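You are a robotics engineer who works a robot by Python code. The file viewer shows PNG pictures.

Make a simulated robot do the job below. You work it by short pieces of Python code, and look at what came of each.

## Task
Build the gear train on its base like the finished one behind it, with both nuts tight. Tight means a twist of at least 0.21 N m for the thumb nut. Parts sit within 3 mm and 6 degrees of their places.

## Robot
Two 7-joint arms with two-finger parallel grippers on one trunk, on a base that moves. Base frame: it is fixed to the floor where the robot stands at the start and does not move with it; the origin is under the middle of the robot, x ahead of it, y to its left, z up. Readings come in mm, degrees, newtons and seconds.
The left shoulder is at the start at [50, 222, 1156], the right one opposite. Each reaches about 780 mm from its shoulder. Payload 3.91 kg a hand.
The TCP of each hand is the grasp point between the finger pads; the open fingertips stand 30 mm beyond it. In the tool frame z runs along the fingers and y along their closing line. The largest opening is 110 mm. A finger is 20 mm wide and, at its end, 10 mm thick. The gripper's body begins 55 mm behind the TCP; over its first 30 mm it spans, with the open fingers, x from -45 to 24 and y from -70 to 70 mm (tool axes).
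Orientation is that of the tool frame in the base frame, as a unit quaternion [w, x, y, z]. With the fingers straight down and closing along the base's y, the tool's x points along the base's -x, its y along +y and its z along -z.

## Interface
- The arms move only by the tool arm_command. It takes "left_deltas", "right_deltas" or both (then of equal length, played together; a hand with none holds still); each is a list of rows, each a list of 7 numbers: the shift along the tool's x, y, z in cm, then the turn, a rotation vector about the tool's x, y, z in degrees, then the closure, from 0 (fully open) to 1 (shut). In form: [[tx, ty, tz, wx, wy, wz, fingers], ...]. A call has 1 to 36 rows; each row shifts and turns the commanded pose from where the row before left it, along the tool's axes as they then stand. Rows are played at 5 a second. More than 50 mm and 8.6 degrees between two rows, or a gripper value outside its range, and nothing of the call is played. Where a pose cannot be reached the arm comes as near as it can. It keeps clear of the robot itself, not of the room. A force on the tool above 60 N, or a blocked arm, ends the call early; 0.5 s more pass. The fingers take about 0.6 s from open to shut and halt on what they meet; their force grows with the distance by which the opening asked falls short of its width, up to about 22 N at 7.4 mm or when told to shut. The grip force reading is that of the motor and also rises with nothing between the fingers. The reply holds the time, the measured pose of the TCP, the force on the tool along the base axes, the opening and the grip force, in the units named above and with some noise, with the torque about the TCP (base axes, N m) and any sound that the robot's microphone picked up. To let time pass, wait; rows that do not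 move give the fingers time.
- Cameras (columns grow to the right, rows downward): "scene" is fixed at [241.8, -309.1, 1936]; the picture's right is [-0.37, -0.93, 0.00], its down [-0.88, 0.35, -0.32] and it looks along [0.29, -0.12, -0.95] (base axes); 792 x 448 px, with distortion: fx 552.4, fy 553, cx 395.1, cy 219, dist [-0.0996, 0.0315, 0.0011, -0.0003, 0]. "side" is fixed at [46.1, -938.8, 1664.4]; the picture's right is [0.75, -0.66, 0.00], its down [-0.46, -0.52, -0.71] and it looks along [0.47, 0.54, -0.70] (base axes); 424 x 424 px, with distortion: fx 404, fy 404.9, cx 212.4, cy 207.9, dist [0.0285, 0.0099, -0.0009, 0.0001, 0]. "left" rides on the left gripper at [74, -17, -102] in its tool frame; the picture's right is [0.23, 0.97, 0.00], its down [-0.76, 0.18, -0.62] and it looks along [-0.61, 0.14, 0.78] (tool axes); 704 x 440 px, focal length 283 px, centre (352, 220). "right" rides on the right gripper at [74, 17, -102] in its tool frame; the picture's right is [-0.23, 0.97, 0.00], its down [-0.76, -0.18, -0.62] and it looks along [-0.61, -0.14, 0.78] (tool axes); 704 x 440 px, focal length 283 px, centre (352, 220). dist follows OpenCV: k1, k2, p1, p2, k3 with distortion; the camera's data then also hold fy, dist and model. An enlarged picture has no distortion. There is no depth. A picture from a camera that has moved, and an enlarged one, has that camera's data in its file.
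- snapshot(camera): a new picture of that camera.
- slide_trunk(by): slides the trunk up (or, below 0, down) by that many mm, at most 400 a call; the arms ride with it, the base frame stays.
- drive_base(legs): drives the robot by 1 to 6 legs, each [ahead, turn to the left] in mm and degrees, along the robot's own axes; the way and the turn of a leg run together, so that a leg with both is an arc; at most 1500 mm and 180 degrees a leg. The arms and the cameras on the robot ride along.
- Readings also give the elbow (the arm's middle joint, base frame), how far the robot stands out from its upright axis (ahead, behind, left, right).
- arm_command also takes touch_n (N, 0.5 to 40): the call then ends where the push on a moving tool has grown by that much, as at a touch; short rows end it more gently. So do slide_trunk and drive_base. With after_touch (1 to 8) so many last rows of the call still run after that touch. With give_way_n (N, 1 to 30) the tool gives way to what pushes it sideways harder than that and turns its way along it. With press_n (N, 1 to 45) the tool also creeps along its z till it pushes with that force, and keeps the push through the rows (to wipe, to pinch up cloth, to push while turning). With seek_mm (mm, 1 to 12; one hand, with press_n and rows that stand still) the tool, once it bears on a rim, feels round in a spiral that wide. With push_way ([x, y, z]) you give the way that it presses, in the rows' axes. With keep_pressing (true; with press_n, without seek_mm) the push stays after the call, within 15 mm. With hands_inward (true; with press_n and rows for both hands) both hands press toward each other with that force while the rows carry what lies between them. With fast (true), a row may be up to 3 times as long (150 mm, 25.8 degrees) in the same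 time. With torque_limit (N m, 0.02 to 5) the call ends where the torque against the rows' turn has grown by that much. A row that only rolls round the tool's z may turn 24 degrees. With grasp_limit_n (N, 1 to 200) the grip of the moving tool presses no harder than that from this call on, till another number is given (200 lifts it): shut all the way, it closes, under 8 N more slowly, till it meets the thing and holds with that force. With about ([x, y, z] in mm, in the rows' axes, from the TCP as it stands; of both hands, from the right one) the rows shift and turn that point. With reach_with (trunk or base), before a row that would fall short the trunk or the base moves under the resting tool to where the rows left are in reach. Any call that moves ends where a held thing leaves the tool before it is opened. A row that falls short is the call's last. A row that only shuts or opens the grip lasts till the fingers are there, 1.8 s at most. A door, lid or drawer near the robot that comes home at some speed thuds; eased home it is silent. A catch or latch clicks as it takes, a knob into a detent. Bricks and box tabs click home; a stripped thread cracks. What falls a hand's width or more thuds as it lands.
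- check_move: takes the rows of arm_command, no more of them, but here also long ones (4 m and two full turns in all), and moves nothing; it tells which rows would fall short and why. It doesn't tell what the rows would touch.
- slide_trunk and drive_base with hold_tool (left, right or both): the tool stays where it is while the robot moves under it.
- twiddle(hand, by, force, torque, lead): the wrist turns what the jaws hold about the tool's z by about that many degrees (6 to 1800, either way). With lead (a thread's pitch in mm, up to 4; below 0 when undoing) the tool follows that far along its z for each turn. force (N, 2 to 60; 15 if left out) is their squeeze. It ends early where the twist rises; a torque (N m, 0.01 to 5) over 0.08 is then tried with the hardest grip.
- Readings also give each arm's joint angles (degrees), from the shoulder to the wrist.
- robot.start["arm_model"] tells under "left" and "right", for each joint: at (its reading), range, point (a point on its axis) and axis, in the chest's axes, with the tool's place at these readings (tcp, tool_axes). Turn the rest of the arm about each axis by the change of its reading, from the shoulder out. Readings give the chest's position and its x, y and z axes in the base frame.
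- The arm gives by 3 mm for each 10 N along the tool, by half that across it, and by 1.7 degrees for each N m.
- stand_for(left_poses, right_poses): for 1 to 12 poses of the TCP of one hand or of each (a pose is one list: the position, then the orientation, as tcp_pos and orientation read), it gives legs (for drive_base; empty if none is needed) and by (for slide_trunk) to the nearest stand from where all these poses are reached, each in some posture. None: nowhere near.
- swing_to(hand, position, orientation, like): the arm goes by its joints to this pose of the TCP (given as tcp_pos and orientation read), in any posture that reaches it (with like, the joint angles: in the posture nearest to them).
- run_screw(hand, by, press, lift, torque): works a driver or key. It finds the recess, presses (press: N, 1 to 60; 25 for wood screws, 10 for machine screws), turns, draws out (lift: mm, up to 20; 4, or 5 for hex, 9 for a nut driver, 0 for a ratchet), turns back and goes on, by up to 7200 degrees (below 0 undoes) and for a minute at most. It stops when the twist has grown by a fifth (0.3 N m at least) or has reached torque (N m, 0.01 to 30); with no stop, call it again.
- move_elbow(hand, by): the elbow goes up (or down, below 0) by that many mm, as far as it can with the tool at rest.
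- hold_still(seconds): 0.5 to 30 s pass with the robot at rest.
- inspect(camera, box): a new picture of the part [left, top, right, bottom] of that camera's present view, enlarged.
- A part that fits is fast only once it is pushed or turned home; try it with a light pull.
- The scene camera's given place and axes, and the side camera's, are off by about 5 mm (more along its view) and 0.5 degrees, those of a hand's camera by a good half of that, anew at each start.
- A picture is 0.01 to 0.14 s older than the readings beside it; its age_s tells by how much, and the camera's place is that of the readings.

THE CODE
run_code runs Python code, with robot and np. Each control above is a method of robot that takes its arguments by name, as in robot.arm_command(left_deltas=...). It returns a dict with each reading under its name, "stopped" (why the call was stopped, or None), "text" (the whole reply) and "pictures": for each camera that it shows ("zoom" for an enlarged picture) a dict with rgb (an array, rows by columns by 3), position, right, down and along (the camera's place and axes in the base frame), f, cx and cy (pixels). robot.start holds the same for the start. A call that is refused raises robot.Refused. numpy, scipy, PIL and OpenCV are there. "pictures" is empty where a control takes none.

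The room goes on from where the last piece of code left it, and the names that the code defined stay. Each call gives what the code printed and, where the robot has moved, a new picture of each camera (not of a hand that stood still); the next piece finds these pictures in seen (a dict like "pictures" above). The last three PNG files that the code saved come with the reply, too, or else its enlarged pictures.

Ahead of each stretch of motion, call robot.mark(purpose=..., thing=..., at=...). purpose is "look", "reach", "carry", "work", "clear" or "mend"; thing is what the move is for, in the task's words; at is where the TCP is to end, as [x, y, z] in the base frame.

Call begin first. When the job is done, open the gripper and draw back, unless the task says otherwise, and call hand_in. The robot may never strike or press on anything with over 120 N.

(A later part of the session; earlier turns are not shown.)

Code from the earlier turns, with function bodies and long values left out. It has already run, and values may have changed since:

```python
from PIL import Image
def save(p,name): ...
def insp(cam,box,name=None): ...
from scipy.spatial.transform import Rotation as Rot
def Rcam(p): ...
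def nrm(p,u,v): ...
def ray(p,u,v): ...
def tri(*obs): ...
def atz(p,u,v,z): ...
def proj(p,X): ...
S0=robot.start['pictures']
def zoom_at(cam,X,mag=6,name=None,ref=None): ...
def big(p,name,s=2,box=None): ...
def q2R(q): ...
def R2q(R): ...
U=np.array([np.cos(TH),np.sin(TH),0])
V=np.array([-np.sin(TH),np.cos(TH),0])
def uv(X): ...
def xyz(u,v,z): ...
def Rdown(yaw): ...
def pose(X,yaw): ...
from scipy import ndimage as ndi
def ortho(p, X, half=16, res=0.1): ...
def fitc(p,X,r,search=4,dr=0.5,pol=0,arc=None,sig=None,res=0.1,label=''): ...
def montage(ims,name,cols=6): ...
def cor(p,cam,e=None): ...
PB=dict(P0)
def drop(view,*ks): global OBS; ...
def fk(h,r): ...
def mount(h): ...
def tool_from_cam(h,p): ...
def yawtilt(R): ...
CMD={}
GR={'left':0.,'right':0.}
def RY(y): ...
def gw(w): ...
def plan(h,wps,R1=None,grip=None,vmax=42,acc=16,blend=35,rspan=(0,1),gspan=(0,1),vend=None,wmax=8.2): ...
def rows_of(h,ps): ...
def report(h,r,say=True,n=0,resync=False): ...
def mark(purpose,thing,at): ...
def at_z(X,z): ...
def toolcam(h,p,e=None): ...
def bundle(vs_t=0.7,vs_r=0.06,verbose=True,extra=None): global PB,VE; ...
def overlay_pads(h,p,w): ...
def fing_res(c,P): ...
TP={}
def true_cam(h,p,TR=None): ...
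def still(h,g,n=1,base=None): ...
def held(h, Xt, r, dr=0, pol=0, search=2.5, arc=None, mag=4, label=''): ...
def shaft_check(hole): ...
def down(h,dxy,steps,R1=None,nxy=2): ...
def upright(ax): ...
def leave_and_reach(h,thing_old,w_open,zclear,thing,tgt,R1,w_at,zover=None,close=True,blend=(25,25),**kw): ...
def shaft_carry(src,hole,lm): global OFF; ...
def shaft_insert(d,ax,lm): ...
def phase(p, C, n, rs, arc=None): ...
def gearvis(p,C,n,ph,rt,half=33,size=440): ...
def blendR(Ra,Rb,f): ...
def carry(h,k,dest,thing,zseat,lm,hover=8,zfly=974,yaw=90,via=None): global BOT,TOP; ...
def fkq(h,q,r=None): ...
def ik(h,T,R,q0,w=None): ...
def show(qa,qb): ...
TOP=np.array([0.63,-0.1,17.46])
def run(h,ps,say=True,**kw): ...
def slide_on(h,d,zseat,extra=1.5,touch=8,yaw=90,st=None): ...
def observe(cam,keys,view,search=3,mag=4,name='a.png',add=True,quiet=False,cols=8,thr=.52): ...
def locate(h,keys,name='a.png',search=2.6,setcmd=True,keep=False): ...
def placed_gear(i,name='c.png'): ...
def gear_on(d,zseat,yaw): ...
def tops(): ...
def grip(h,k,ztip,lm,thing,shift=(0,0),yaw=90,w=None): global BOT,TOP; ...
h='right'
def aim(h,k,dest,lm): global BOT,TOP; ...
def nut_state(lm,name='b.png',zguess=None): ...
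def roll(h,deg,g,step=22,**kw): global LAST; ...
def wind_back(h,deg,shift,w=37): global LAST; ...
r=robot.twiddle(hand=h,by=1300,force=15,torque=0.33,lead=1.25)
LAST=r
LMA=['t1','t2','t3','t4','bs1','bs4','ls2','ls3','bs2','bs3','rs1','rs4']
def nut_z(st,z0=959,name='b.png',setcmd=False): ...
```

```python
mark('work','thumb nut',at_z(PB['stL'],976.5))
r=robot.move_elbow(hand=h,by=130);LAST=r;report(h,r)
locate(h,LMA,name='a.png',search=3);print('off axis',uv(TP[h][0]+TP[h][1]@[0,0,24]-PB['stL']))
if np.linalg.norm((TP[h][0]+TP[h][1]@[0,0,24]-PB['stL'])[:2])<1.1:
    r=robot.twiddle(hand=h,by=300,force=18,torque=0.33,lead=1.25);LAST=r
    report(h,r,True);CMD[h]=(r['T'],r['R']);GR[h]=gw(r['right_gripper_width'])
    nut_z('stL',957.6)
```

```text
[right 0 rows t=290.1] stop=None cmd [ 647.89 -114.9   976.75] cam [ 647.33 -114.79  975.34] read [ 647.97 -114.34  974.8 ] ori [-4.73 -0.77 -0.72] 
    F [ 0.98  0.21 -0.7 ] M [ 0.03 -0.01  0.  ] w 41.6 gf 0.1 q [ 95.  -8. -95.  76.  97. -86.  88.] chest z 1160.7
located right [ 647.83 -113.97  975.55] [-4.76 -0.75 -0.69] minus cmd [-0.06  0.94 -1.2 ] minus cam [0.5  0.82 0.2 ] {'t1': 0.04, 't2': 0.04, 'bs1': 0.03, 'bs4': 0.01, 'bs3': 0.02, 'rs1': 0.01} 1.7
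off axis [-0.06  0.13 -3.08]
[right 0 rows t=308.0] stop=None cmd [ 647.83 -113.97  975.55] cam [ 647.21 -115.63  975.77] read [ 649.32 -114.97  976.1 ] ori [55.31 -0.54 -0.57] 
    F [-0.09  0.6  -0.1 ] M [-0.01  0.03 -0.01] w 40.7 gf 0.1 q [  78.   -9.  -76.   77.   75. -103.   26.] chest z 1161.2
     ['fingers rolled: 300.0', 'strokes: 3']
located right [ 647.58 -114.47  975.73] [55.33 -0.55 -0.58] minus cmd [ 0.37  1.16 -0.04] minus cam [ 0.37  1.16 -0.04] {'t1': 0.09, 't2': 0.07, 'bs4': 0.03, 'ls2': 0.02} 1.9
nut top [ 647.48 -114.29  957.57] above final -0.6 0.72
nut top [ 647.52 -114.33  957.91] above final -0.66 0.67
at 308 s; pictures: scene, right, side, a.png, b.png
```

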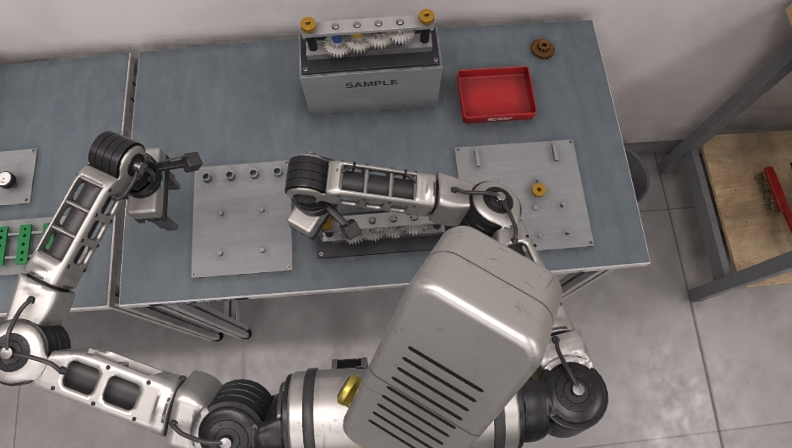

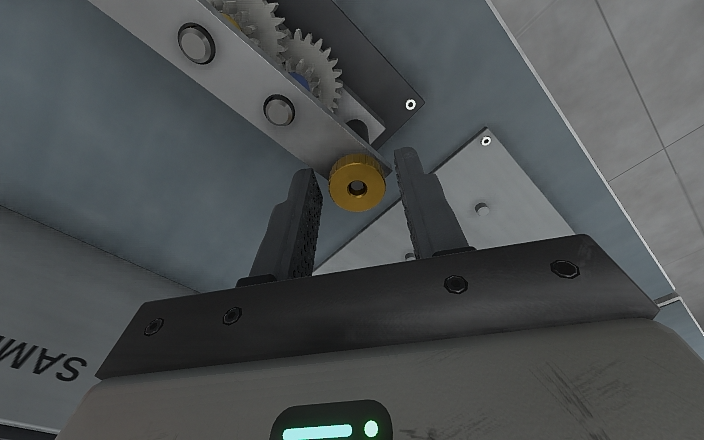

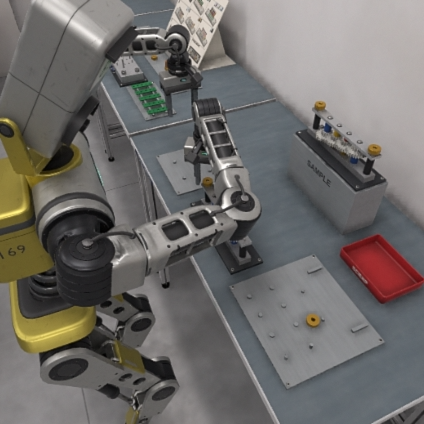

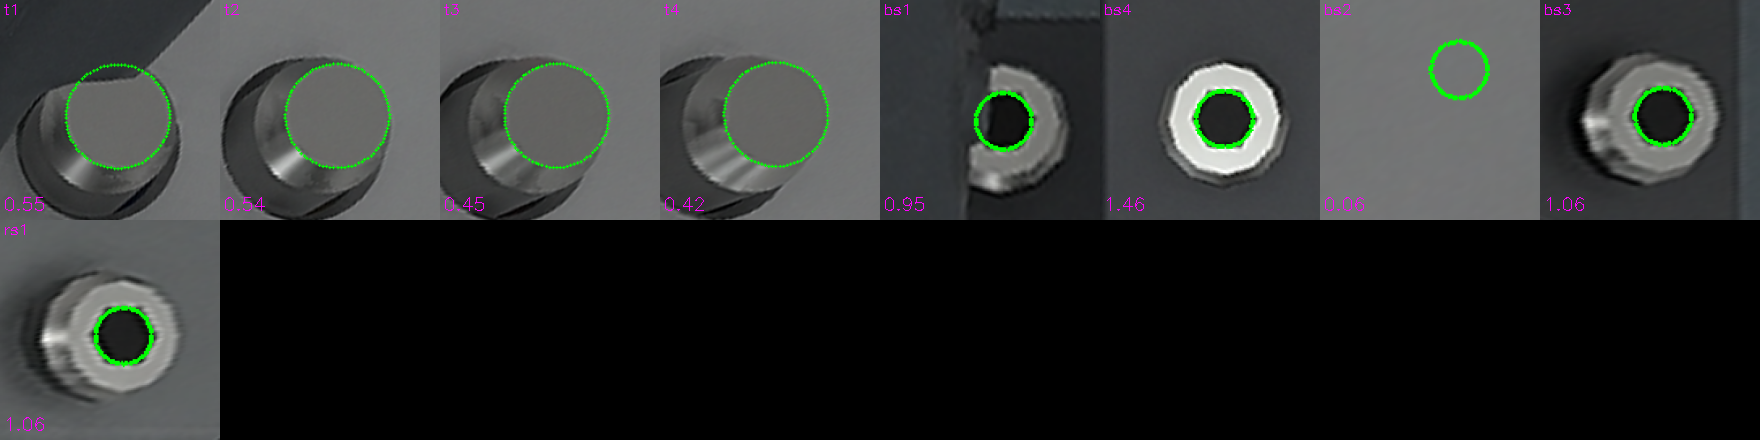

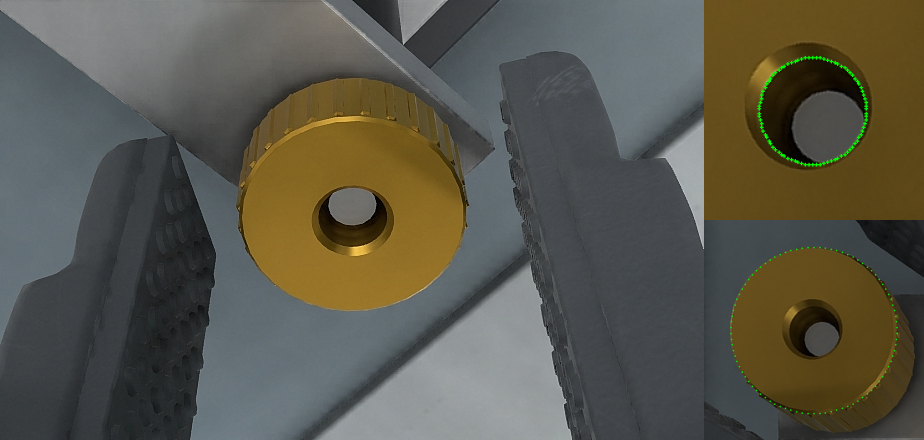

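```python
def knurl(st,z=955.5,n=None):
    T,R=TP['right'];ref=robot.snapshot(camera='right')['pictures']['right'];C=at_z(PB[st],z)
    p=true_cam('right',zoom_at('right',C,5,ref=true_cam('right',ref)));dc=p['position']-C;a0=np.degrees(np.arctan2(dc@V,dc@U))
    a=np.radians(np.arange(a0-45,a0+45,.1));g=p['rgb'].astype(float).mean(2);v=0
    for dz in np.arange(-2,1.1,.25):
        q=proj(p,C+[0,0,dz]+14.1*(np.cos(a)[:,None]*U+np.sin(a)[:,None]*V));v=v+ndi.map_coordinates(g,[q[:,1],q[:,0]],order=1)
    e=np.abs(ndi.gaussian_filter1d(v,3,order=1));e-=e.mean()
    ns=np.arange(16,40) if n is None else [n];s=[(e*np.exp(1j*k*a)).mean() for k in ns];i=int(np.argmax(np.abs(s)))
    print('ribs',ns[i],'phase',round(np.degrees(np.angle(s[i]))/ns[i],2));return ns[i]
NR=knurl('stL')
rows=[[0,0,0,0,0,0,1.]]+[[0,0,0,0,0,2.5,1.]]*8+[[0,0,0,0,0,0,1.]]
r=robot.arm_command(right_deltas=rows,torque_limit=0.4,grasp_limit_n=200);LAST=r;GR[h]=1.;report(h,r);CMD[h]=(CMD[h][0],r['R'])
nut_z('stL',957.6);knurl('stL',n=NR)
```

```text
ribs 29 phase -6.07
[right 0 rows t=310.8] stop=None cmd [ 647.21 -115.63  975.77] cam [ 647.97 -115.44  975.12] read [ 649.04 -114.74  976.1 ] ori [35.05 -0.86 -0.49] 
    F [-2.12 -0.25 -0.5 ] M [-0.01  0.02  0.01] w 27.1 gf 21.6 q [  81.   -8.  -79.   77.   80. -100.   47.] chest z 1160.4
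     ["right joints allow a turn about the tool's z of: [130.0, -220.0]"]
located right [ 647.72 -114.23  975.55] [35.1  -0.86 -0.49] minus cmd [ 0.51  1.4  -0.22] minus cam [-0.25  1.21  0.43] {'t1': 0.04, 't2': 0.04, 't3': 0.02, 'bs4': 0.04, 'ls2': 0.05} 2.8
nut top [ 647.57 -114.38  957.68] above final -0.49 0.64
nut top [ 647.57 -114.39  958.11] above final -0.46 0.58
ribs 29 phase 3.33
at 311 s; pictures: scene, right, side, b.png
```

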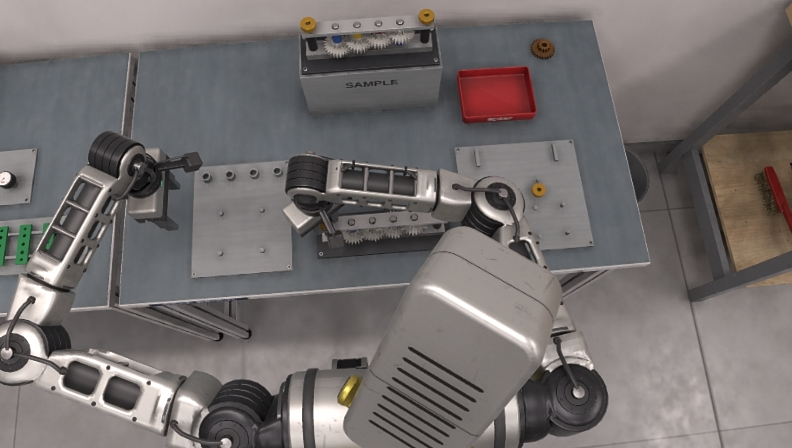

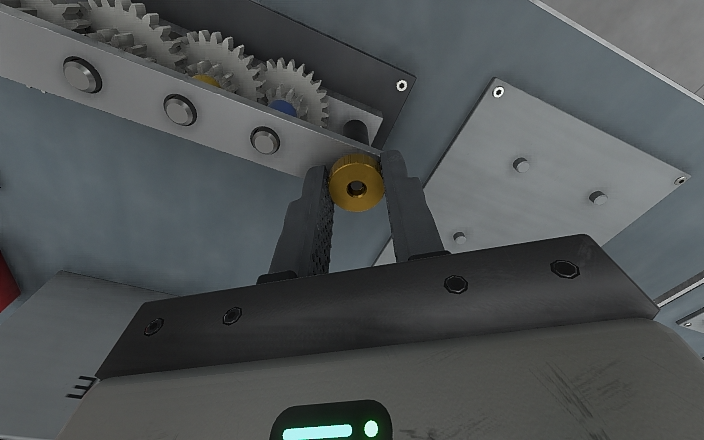

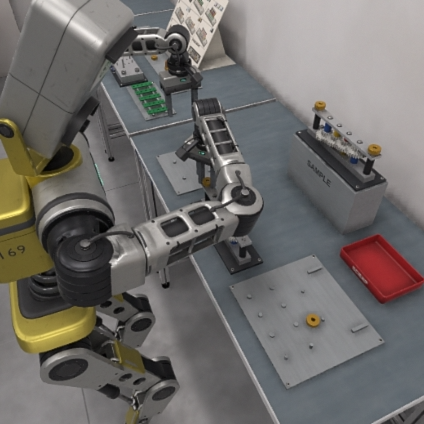

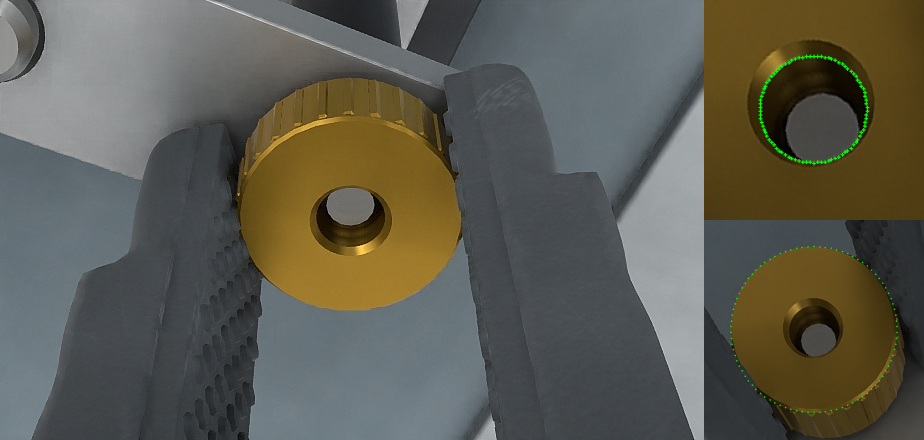

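```python
rows=[[0,0,0,0,0,4.,1.]]*6
r=robot.arm_command(right_deltas=rows,torque_limit=0.26);LAST=r;report(h,r);CMD[h]=(CMD[h][0],r['R'])
nut_z('stL',957.6);knurl('stL');knurl('stL',n=28);knurl('stL',n=30)
```

```text
[right 0 rows t=312.1] stop=stopped in row 5 (right hand): the torque grew by the amount asked; the commanded pose is now the measured one cmd [ 647.21 -115.63  975.77] cam [ 646.92 -113.52  975.3 ] read [ 649.2  -114.58  976.1 ] ori [24.57 -0.91 -0.5 ] 
    F [0.63 1.67 0.7 ] M [-0.09  0.   -0.09] w 26.3 gf 21.7 q [  81.   -8.  -78.   76.   79. -101.   58.] chest z 1160.4
     ["right joints allow a turn about the tool's z of: [120.0, -230.0]", 'stopped in row 5 (right hand): the torque grew by the amount asked; the commanded pose is now the measured one']
located right [ 647.79 -114.18  975.59] [24.62 -0.94 -0.49] minus cmd [ 0.58  1.45 -0.17] minus cam [ 0.87 -0.65  0.29] {'t1': 0.1, 't2': 0.11, 't3': 0.11, 'bs4': 0.02, 'ls2': 0.02, 'rs4': 0.02} 2.6
nut top [ 647.57 -114.39  957.5 ] above final -0.67 0.64
nut top [ 647.58 -114.44  957.92] above final -0.65 0.58
ribs 29 phase 3.38
ribs 28 phase -3.65
ribs 30 phase -2.04
at 312 s; pictures: scene, right, side, b.png
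```

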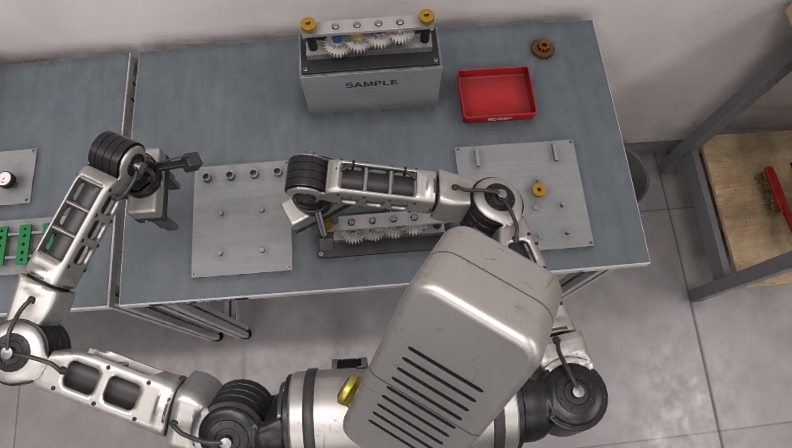

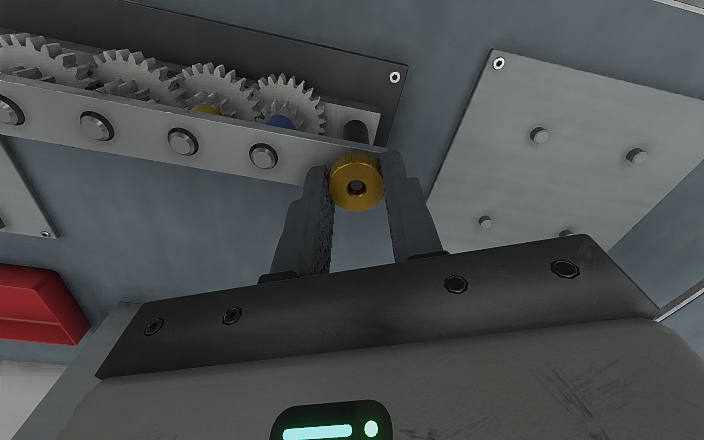

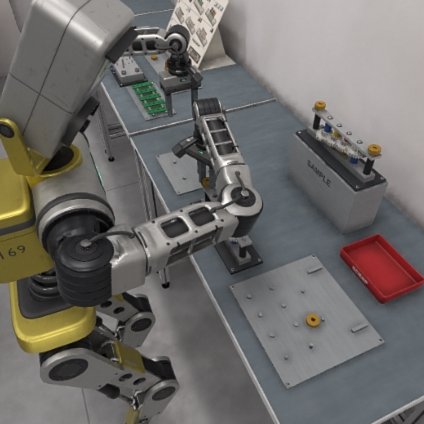

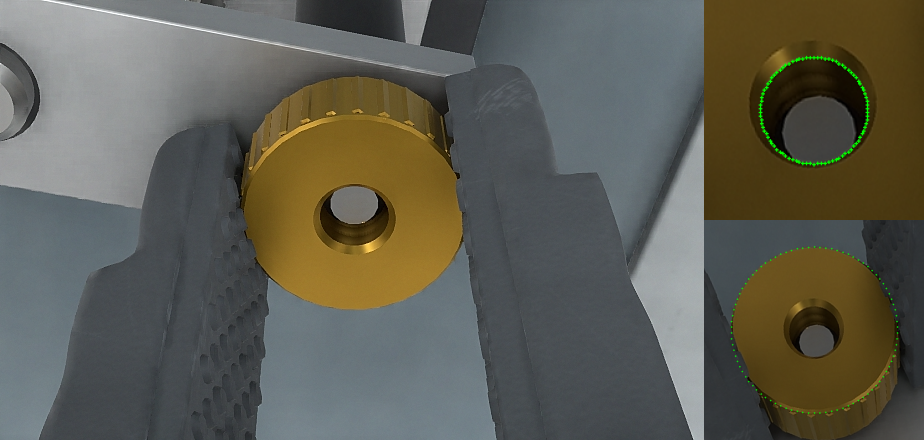

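```python
rows=[[0,0,0,0,0,8.,1.]]*4
r=robot.arm_command(right_deltas=rows,torque_limit=0.31+0.06);LAST=r;report(h,r);CMD[h]=(CMD[h][0],r['R'])
nut_z('stL',957.6);knurl('stL',n=29)
```

```text
[right 0 rows t=313.7] stop=None cmd [ 647.21 -115.63  975.77] cam [ 646.76 -114.7   976.19] read [ 649.36 -114.43  976.  ] ori [-7.01 -1.02 -0.51] 
    F [-1.23 -0.07 -0.3 ] M [ 0.05 -0.03  0.01] w 26.7 gf 22.2 q [ 82.  -8. -80.  76.  81. -99.  90.] chest z 1160.3
     ["right joints allow a turn about the tool's z of: [80.0, -260.0]"]
located right [ 648.21 -114.19  975.54] [-6.98 -0.99 -0.47] minus cmd [ 1.    1.44 -0.23] minus cam [ 1.45  0.51 -0.65] {'t1': 0.07, 't2': 0.1, 'bs4': 0.02, 'bs3': 0.0, 'rs1': 0.03} 4.9
nut top [ 647.57 -114.37  957.88] above final -0.29 0.64
nut top [ 647.56 -114.4   958.3 ] above final -0.27 0.58
ribs 29 phase 2.13
at 314 s; pictures: scene, right, side, b.png
```

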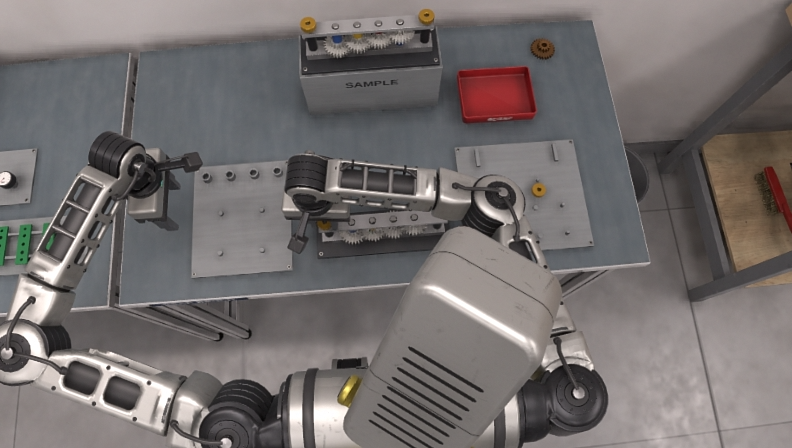

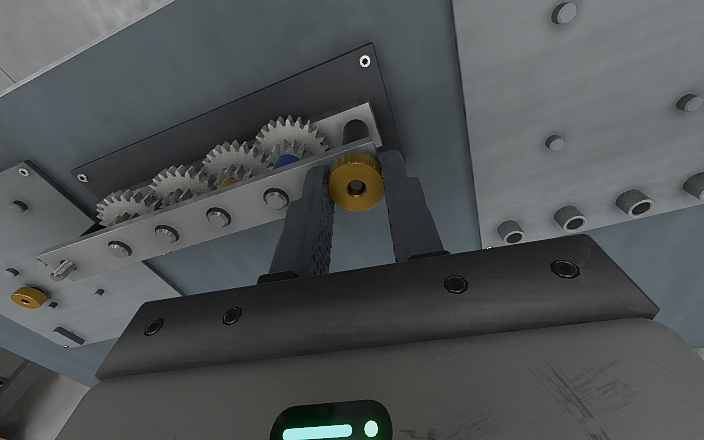

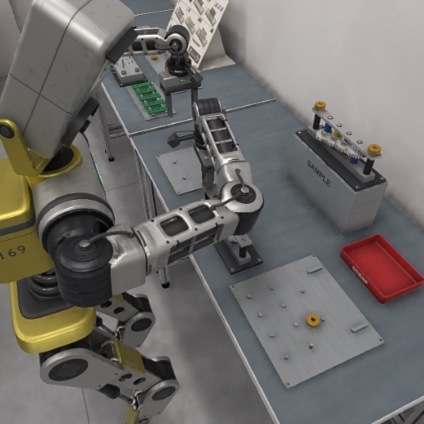

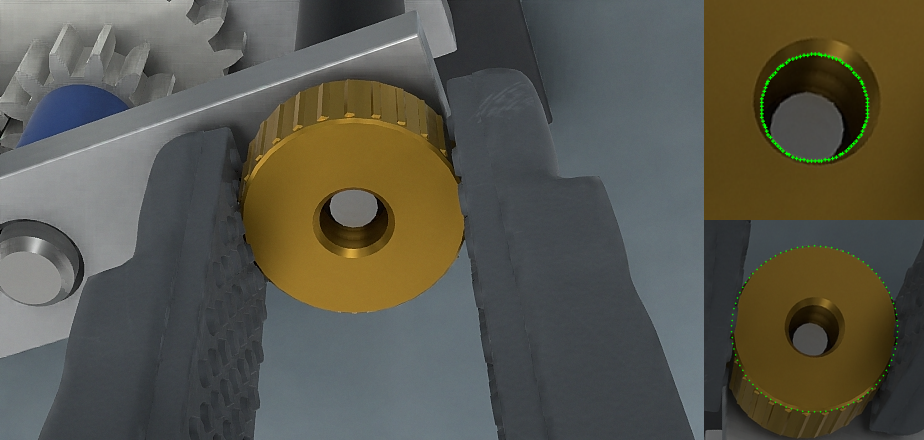

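```python
CMD[h]=TP[h];c=CMD[h][0];tgt=at_z(PB['nutB'],921)
mark('clear','thumb nut',c)
run(h,still(h,gw(40)),say=False)
mark('reach','thumb nut',tgt)
ps=plan(h,[at_z(c,1012),at_z(tgt,1003),tgt],RY(140),gw(40),blend=[16,45],vend=9,rspan=(.04,.93));ps+=still(h,gw(40),1,ps[-1])
r=run(h,ps);print('elbow',uv(np.array(r['right_elbow'])))
locate('right',['nutB','rs1','rs2','rs3','rs4','bs2','bs3'],name='a.png',search=3.2)
```

```text
[right 25 rows t=319.3] stop=None cmd [ 707.58 -549.07  921.  ] cam [ 703.68 -549.31  922.75] read [ 704.64 -549.13  922.7 ] ori [139.47  -0.09   0.17] 
    F [ 0.35  0.22 -1.4 ] M [ 0.   -0.01 -0.03] w 40.4 gf 0.0 q [  75.   60.  -79.   97.   82.  -89. -104.] chest z 1160.5
     ["right joints allow a turn about the tool's z of: [280.0, -60.0]"]
elbow [ 458.98 -702.81 1126.1 ]
located right [ 704.01 -550.51  921.39] [139.47  -0.12   0.11] minus cmd [-3.57 -1.43  0.39] minus cam [ 0.33 -1.2  -1.36] {'nutB': 0.04, 'rs2': 0.02, 'rs4': 0.06} 8.5
at 319 s; pictures: scene, right, side, a.png
```

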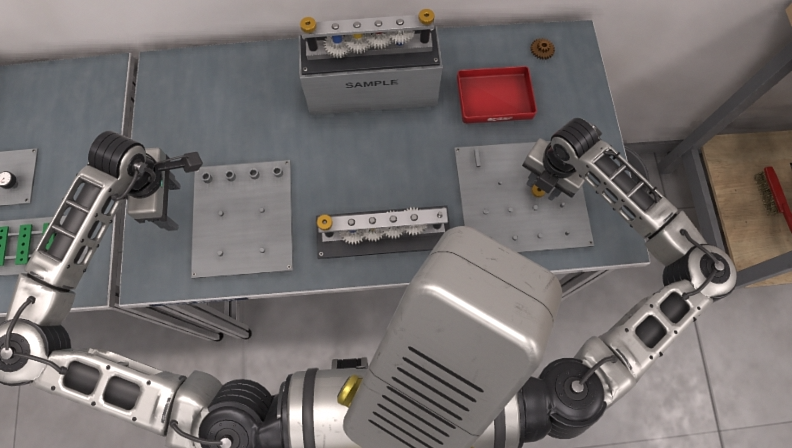

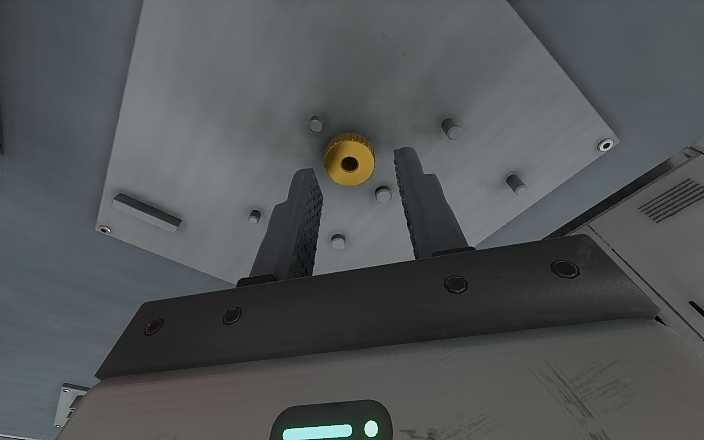

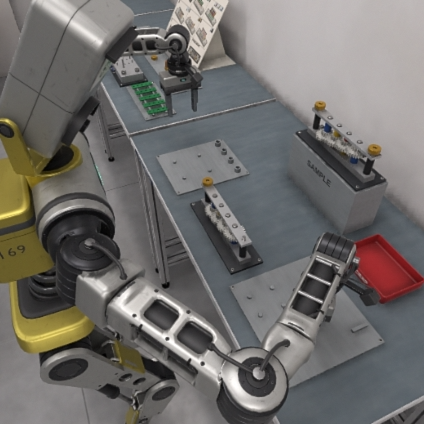

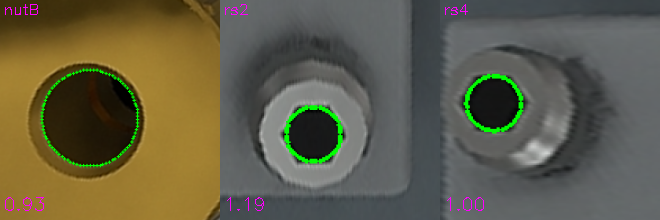

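```python
r=grip('right','nutB',4.8,['rs2','rs4','rs1','rs3'],'thumb nut',yaw=140)
assert 25<r['right_gripper_width']<31
LMR=['t1','t2','t3','t4','bs2','bs3','rs1','bs1','bs4','rs4']
d=carry('right','nutB','stR','thumb nut',947,LMR,via=50,zfly=978,yaw=210)
print('elbow',uv(np.array(LAST['right_elbow'])))
```

```text
[right 5 rows t=321.0] stop=None cmd [ 707.58 -549.07  899.6 ] cam [ 708.13 -550.03  899.48] read [ 708.89 -548.31  899.6 ] ori [139.98  -0.13  -0.5 ] 
    F [ 1.14  0.04 -0.1 ] M [-0.02  0.   -0.03] w 27.0 gf 22.1 q [  72.   59.  -80.   95.   80.  -86. -105.] chest z 1160.5
     ["right joints allow a turn about the tool's z of: [280.0, -60.0]"]
located right [ 708.87 -549.07  899.39] [139.99  -0.12  -0.48] minus cmd [ 1.29  0.01 -0.21] minus cam [ 0.74  0.96 -0.09] {'rs2': 0.01, 'rs4': 0.01} 1.7
top expected [-1.05  0.69 18.93] seen [-1.12 -0.06 18.92] 0.68 bot [-1.18 -0.06 34.59]
[right 18 rows t=324.7] stop=None cmd [ 648.9  -330.07  997.28] cam [ 647.28 -329.58  998.21] read [ 648.3  -328.87  997.6 ] ori [-149.77    0.11   -0.15] 
    F [ 0.19 -0.26 -0.7 ] M [-0.    0.04  0.  ] w 27.0 gf 22.3 q [  83.   32.  -77.  110.   88. -101. -134.] chest z 1160.5
     ["right joints allow a turn about the tool's z of: [300.0, -30.0]"]
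located right [ 648.77 -329.17  998.06] [-149.82    0.12   -0.15] minus cmd [-0.12  0.9   0.78] minus cam [ 1.5   0.41 -0.16] {'t1': 0.11, 't3': 0.05, 't4': 0.05, 'bs2': 0.0} 3.0
moved in hand [0.02 0.04 0.  ] 0.46 rim [-0.06 -0.   -0.4 ] 0.62
dest-bottom [ 0.05 -0.81 -8.78]
elbow [ 561.14 -598.15 1132.6 ]
at 325 s; pictures: scene, right, side, a.png, b.png
```

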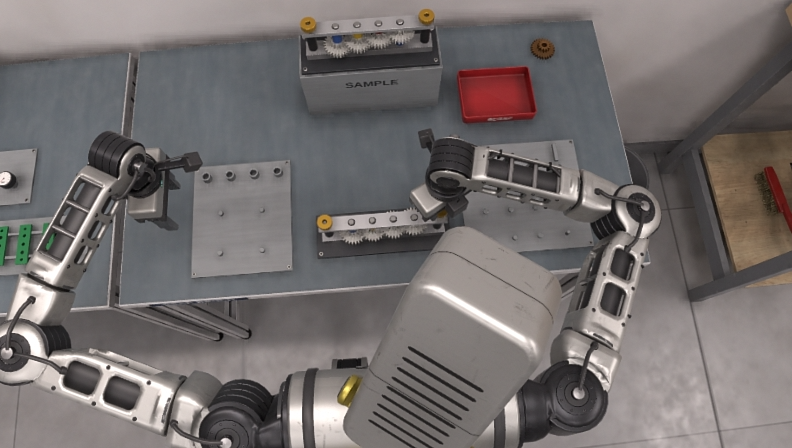

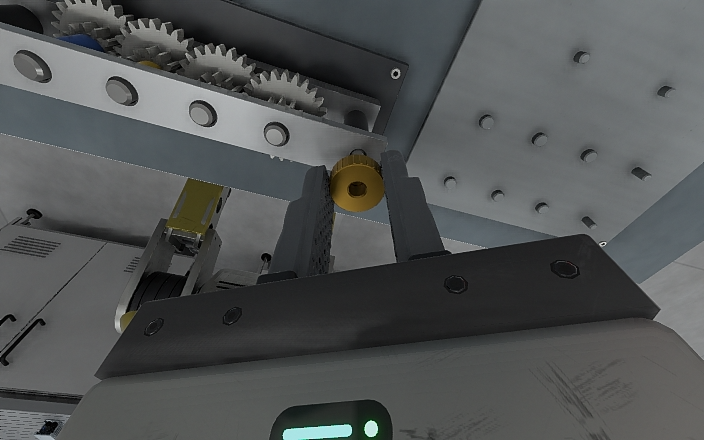

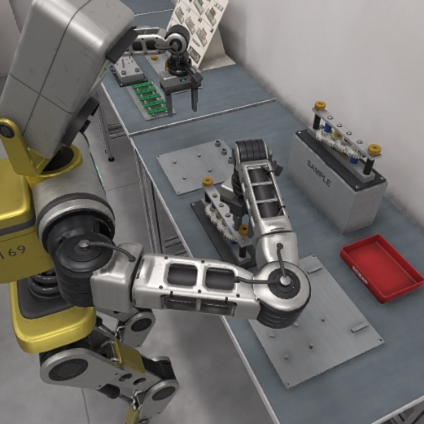

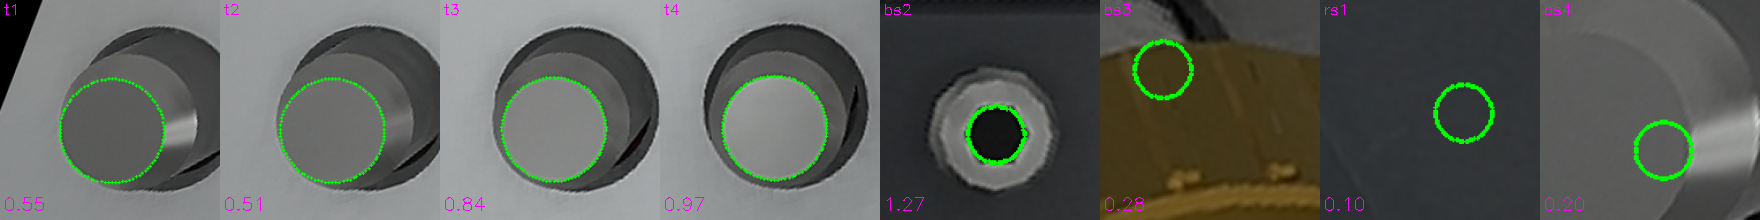

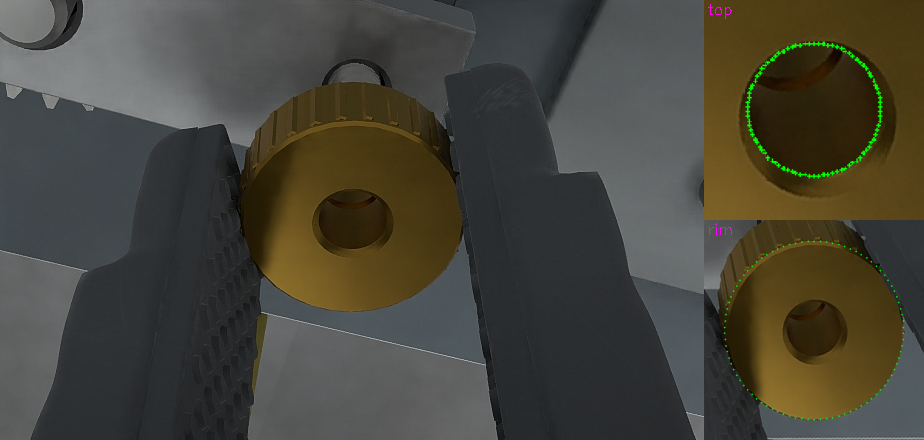

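```python
r=run(h,down(h,d*[.9,.9,1],[4,3.5,1.5,1.2,1.2,1.2,1.2,1.2,1.2,1.2]),touch_n=3.5)
nut_state(LMR)
zt=TP[h][0][2]-TOP[2]
assert 961.3<zt<963.6
mark('work','thumb nut',at_z(PB['stR'],977))
r=roll(h,288,1.,about=[-1.08,-.05,0.],press_n=4,torque_limit=0.2,step=22.5)
nut_state(LMR);print('elbow',uv(np.array(LAST['right_elbow'])))
```

```text
[right 10 rows t=326.4] stop=stopped in row 6 (right hand): the force on the tool changed by as much as was asked; the commanded pose now lies on the row's line, as far along as the tool got cmd [ 648.82 -329.9   980.66] cam [ 649.75 -330.99  988.16] read [ 651.14 -329.24  987.2 ] ori [-149.86    0.08   -0.16] 
    F [-0.89 -0.18  0.1 ] M [ 0.    0.03 -0.02] w 27.0 gf 21.7 q [  82.   33.  -77.  110.   86. -100. -135.] chest z 1160.5
     ["right joints allow a turn about the tool's z of: [310.0, -30.0]", "stopped in row 6 (right hand): the force on the tool changed by as much as was asked; the commanded pose now lies on the row's line, as far along as the tool got"]
located right [ 649.7  -329.83  987.71] [-149.83    0.08   -0.14] minus cmd [-0.05  1.16 -0.45] minus cam [-0.05  1.16 -0.45] {'t3': 0.11, 't4': 0.07, 'bs2': 0.04} 2.5
in hand [-0.11  0.01  0.  ] 0.76 nut top [ 648.64 -330.46  968.79] above final 10.62
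Traceback (most recent call last):
  File "code78", line 5, in <module>
    assert 961.3<zt<963.6
           ^^^^^^^^^^^^^^
AssertionError
at 326 s; pictures: scene, right, side, b.png
```

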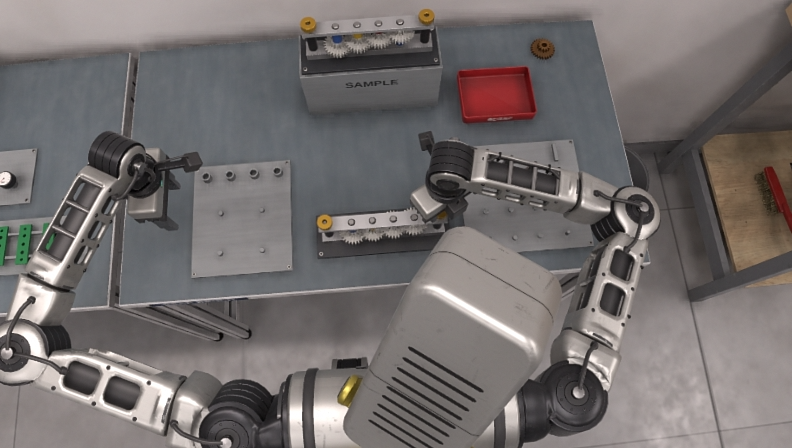

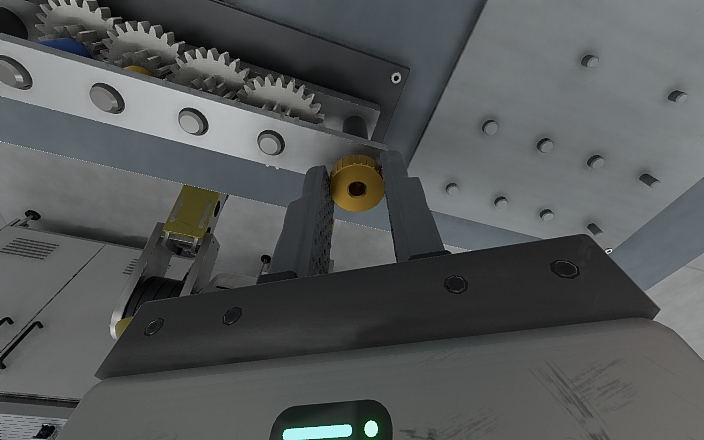

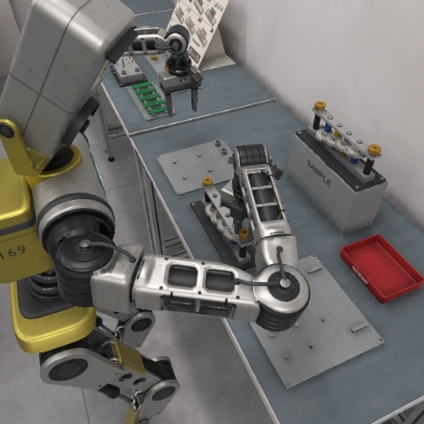

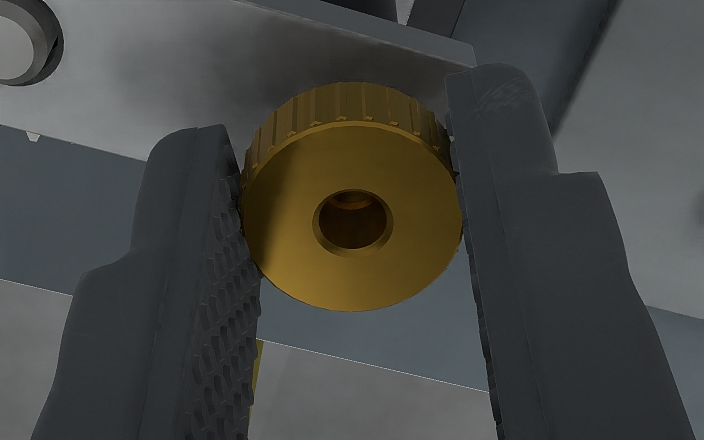

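```python
CMD[h]=TP[h]
r=run(h,down(h,xyz(-.95,-.18,0),[.6,1.2,1.4,1.4,1.4,1.2],nxy=1),touch_n=5)
nut_state(LMR)
zt=TP[h][0][2]-TOP[2]
assert 961.3<zt<963.6
mark('work','thumb nut',at_z(PB['stR'],977))
r=roll(h,288,1.,about=[-1.1,-.05,0.],press_n=4,torque_limit=0.2,step=22.5)
nut_state(LMR);print('elbow',uv(np.array(LAST['right_elbow'])))
```

```text
[right 6 rows t=327.9] stop=None cmd [ 648.75 -330.01  980.51] cam [ 647.78 -330.77  981.64] read [ 649.72 -329.06  981.  ] ori [-149.85    0.04   -0.22] 
    F [-0.64 -0.31  3.  ] M [-0.04 -0.02  0.02] w 27.0 gf 22.1 q [  81.   33.  -78.  110.   86. -100. -134.] chest z 1160.6
     ["right joints allow a turn about the tool's z of: [310.0, -30.0]"]
located right [ 648.95 -329.95  982.  ] [-149.81    0.06   -0.21] minus cmd [0.19 0.06 1.49] minus cam [1.17 0.82 0.35] {'t3': 0.09, 't4': 0.16, 'bs2': 0.05} 3.6
in hand [0.17 0.07 0.  ] 0.65 nut top [ 648.15 -330.51  963.07] above final 4.9
[right 13 rows t=331.2] stop=None cmd [ 647.59 -329.44  980.51] cam [ 646.93 -330.33  981.48] read [ 648.01 -329.28  979.9 ] ori [-78.12   0.09   0.01] 
    F [1.81 0.57 2.1 ] M [0.05 0.09 0.05] w 27.0 gf 21.6 q [  68.   29.  -62.  111.   76. -112.  152.] chest z 1160.6
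     ["right joints allow a turn about the tool's z of: [20.0, -320.0]"]
located right [ 647.74 -329.52  980.81] [-78.08   0.16   0.01] minus cmd [ 0.15 -0.09  0.3 ] minus cam [ 0.82  0.8  -0.67] {'t4': 0.31, 'bs2': 0.06, 'bs3': 0.03, 'rs1': 0.08, 'rs4': 0.04} 6.9
in hand [-0.04 -0.    0.  ] 0.56 nut top [ 647.98 -330.67  961.89] above final 3.72
elbow [ 552.26 -583.96 1065.3 ]
at 331 s; pictures: scene, right, side, b.png
```

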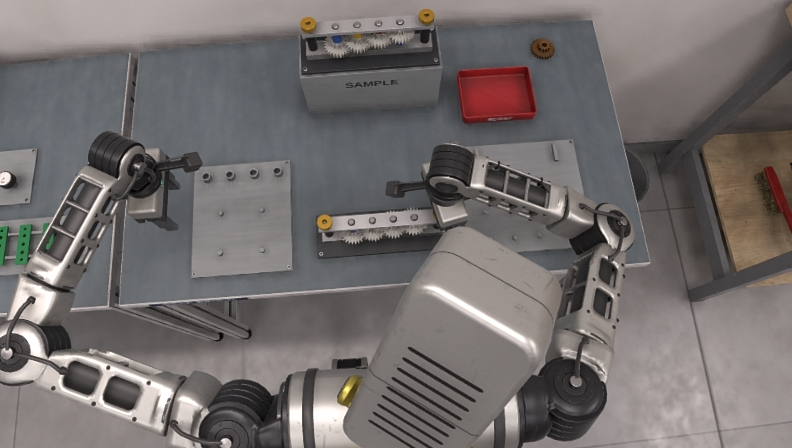

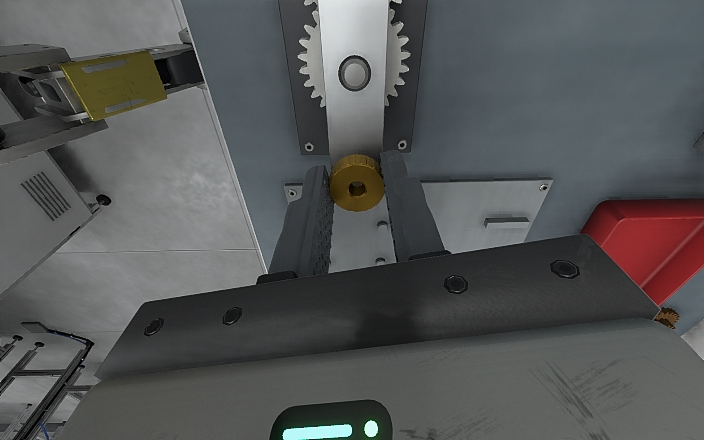

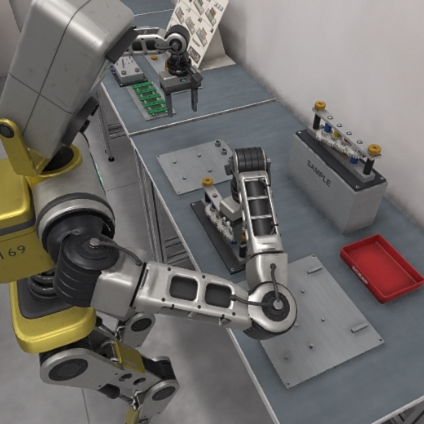

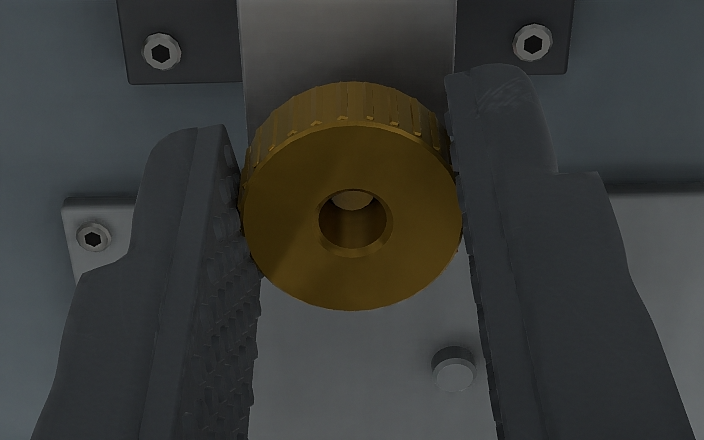

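```python
CMD[h]=TP[h]
run(h,still(h,gw(37)),say=False)
r=robot.move_elbow(hand=h,by=190);LAST=r;report(h,r)
def nut_top(st,z0):
    locate('right',LMR,name=None,search=3.2);T,R=TP['right']
    f=held('right',R.T@(at_z(PB[st],z0)-T),4.3,0,1,search=1.5)
    o,dv=ray(f['p'],*f['px']);t=(PB[st]-o)[:2]@dv[:2]/(dv[:2]@dv[:2]);X=o+t*dv
    print('   nut top',uv(X),round(f['score'],2));big(f['p'],'b.png',1);return X[2]
def back(deg,z):
    global LAST
    T,R=TP[h];shift=at_z(PB['stR'],z+19)-at_z(T+R@[0,0,24],T[2]);g=gw(37);n=int(np.ceil((deg-8)/23.5));s=R.T@shift/10
    rows=([[0,0,0,0,0,0,g]] if GR[h]>.9 else [])+[[float(s[0]),float(s[1]),float(s[2]),0,0,-8,g]]+[[0,0,0,0,0,-(deg-8)/n,g]]*n
    r=robot.arm_command(right_deltas=rows);LAST=r;GR[h]=g
    CMD[h]=(T+shift,R@Rot.from_rotvec([0,0,np.radians(-deg)]).as_matrix());report(h,r,True,n)
    locate(h,LMR,name=None,search=3.2);T,R=TP[h];off=at_z(PB['stR']-(T+R@[0,0,24]),0);print('   off axis',uv(off))
    assert np.linalg.norm(off)<2.5
    if np.linalg.norm(off)>.5: ps=[(T+.8*off,R,g),(T+.8*off,R,1.)]
    else: ps=[(T,R,1.)]
    run(h,ps,say=False)
z=nut_top('stR',961.8)
for i in range(2):
    back(300,z)
    r=roll(h,300,1.,press_n=3,torque_limit=0.2,step=23.2)
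    z=nut_top('stR',z-1.04)
    if r['stopped'] or r['right_joint angles'][5]<-107:break
```

```text
[right 0 rows t=333.5] stop=None cmd [ 647.74 -329.52  980.81] cam [ 646.72 -330.11  979.4 ] read [ 647.59 -329.94  979.6 ] ori [-77.92   0.07  -0.08] 
    F [-0.5   0.26  0.  ] M [0.02 0.01 0.03] w 37.0 gf 0.1 q [ 114.   29. -116.  111.  105.  -70.  151.] chest z 1160.6
located right [ 647.79 -329.49  979.43] [-77.9    0.15  -0.09] minus cmd [ 0.05  0.04 -1.39] minus cam [1.08 0.62 0.02] {'t4': 0.24, 'bs2': 0.05, 'bs3': 0.05, 'rs1': 0.1, 'rs4': 0.06} 6.3
   nut top [ 647.94 -330.62  961.92] 0.66
[right 13 rows t=336.7] stop=None cmd [ 647.78 -330.58  980.92] cam [ 648.33 -332.15  981.67] read [ 646.88 -330.69  981.  ] ori [-137.42    0.16   -0.08] 
    F [-0.35  0.1   0.4 ] M [ 0.   -0.01  0.  ] w 37.0 gf 0.1 q [ 101.   33. -100.  111.   97.  -83. -147.] chest z 1159.1
     ["right joints allow a turn about the tool's z of: [320.0, -20.0]"]
located right [ 647.83 -330.77  981.29] [-137.49    0.18   -0.07] minus cmd [ 0.05 -0.19  0.37] minus cam [-0.5   1.38 -0.38] {'t2': 0.08, 't3': 0.05, 't4': 0.13, 'bs2': 0.06, 'rs1': 0.06} 4.3
   off axis [-0.06  0.18  0.  ]
[right 13 rows t=340.6] stop=None cmd [ 647.83 -330.77  981.29] cam [ 646.97 -329.88  979.57] read [ 648.38 -329.79  979.9 ] ori [-77.99  -0.1   -0.12] 
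    F [0.98 0.21 3.9 ] M [0.02 0.02 0.  ] w 26.2 gf 22.0 q [ 101.   33. -100.  111.   97.  -83.  153.] chest z 1159.1
     ["right joints allow a turn about the tool's z of: [20.0, -320.0]"]
located right [ 648.09 -330.61  980.17] [-77.84  -0.03  -0.13] minus cmd [ 0.26  0.16 -1.12] minus cam [ 1.12 -0.73  0.6 ] {'t4': 0.31, 'bs2': 0.05, 'bs3': 0.02, 'rs1': 0.06, 'rs4': 0.07} 9.6
   nut top [ 647.99 -330.62  960.58] 0.57
[right 13 rows t=344.3] stop=None cmd [ 647.86 -330.56  979.58] cam [ 648.16 -329.97  978.83] read [ 647.34 -329.81  979.1 ] ori [-137.7     0.02   -0.08] 
    F [ 0.67  0.21 -0.5 ] M [-0.01 -0.01  0.02] w 37.2 gf 0.0 q [  94.   34.  -94.  111.   93.  -88. -146.] chest z 1160.8
     ["right joints allow a turn about the tool's z of: [320.0, -20.0]"]
located right [ 647.53 -330.18  978.81] [-137.69    0.07   -0.05] minus cmd [-0.33  0.38 -0.78] minus cam [-0.63 -0.21 -0.02] {'t2': 0.08, 't3': 0.13, 't4': 0.22, 'bs2': 0.08, 'rs1': 0.1} 4.0
   off axis [ 0.29 -0.41  0.  ]
[right 13 rows t=348.5] stop=None cmd [ 647.76 -330.51  978.81] cam [ 647.86 -330.99  977.28] read [ 647.36 -330.53  977.9 ] ori [-78.18   0.2   -0.21] 
    F [ 0.47 -0.48  2.7 ] M [ 0.06 -0.01  0.02] w 26.8 gf 22.4 q [ 89.  34. -87. 111.  90. -92. 154.] chest z 1160.8
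     ["right joints allow a turn about the tool's z of: [10.0, -320.0]"]
located right [ 647.98 -330.61  977.61] [-78.02   0.26  -0.21] minus cmd [ 0.22 -0.09 -1.19] minus cam [0.12 0.39 0.34] {'t4': 0.32, 'bs2': 0.05, 'bs3': 0.03, 'rs1': 0.08, 'rs4': 0.06} 7.8
   nut top [ 648.01 -330.62  959.72] 0.58
at 348 s; pictures: scene, right, side, b.png
```

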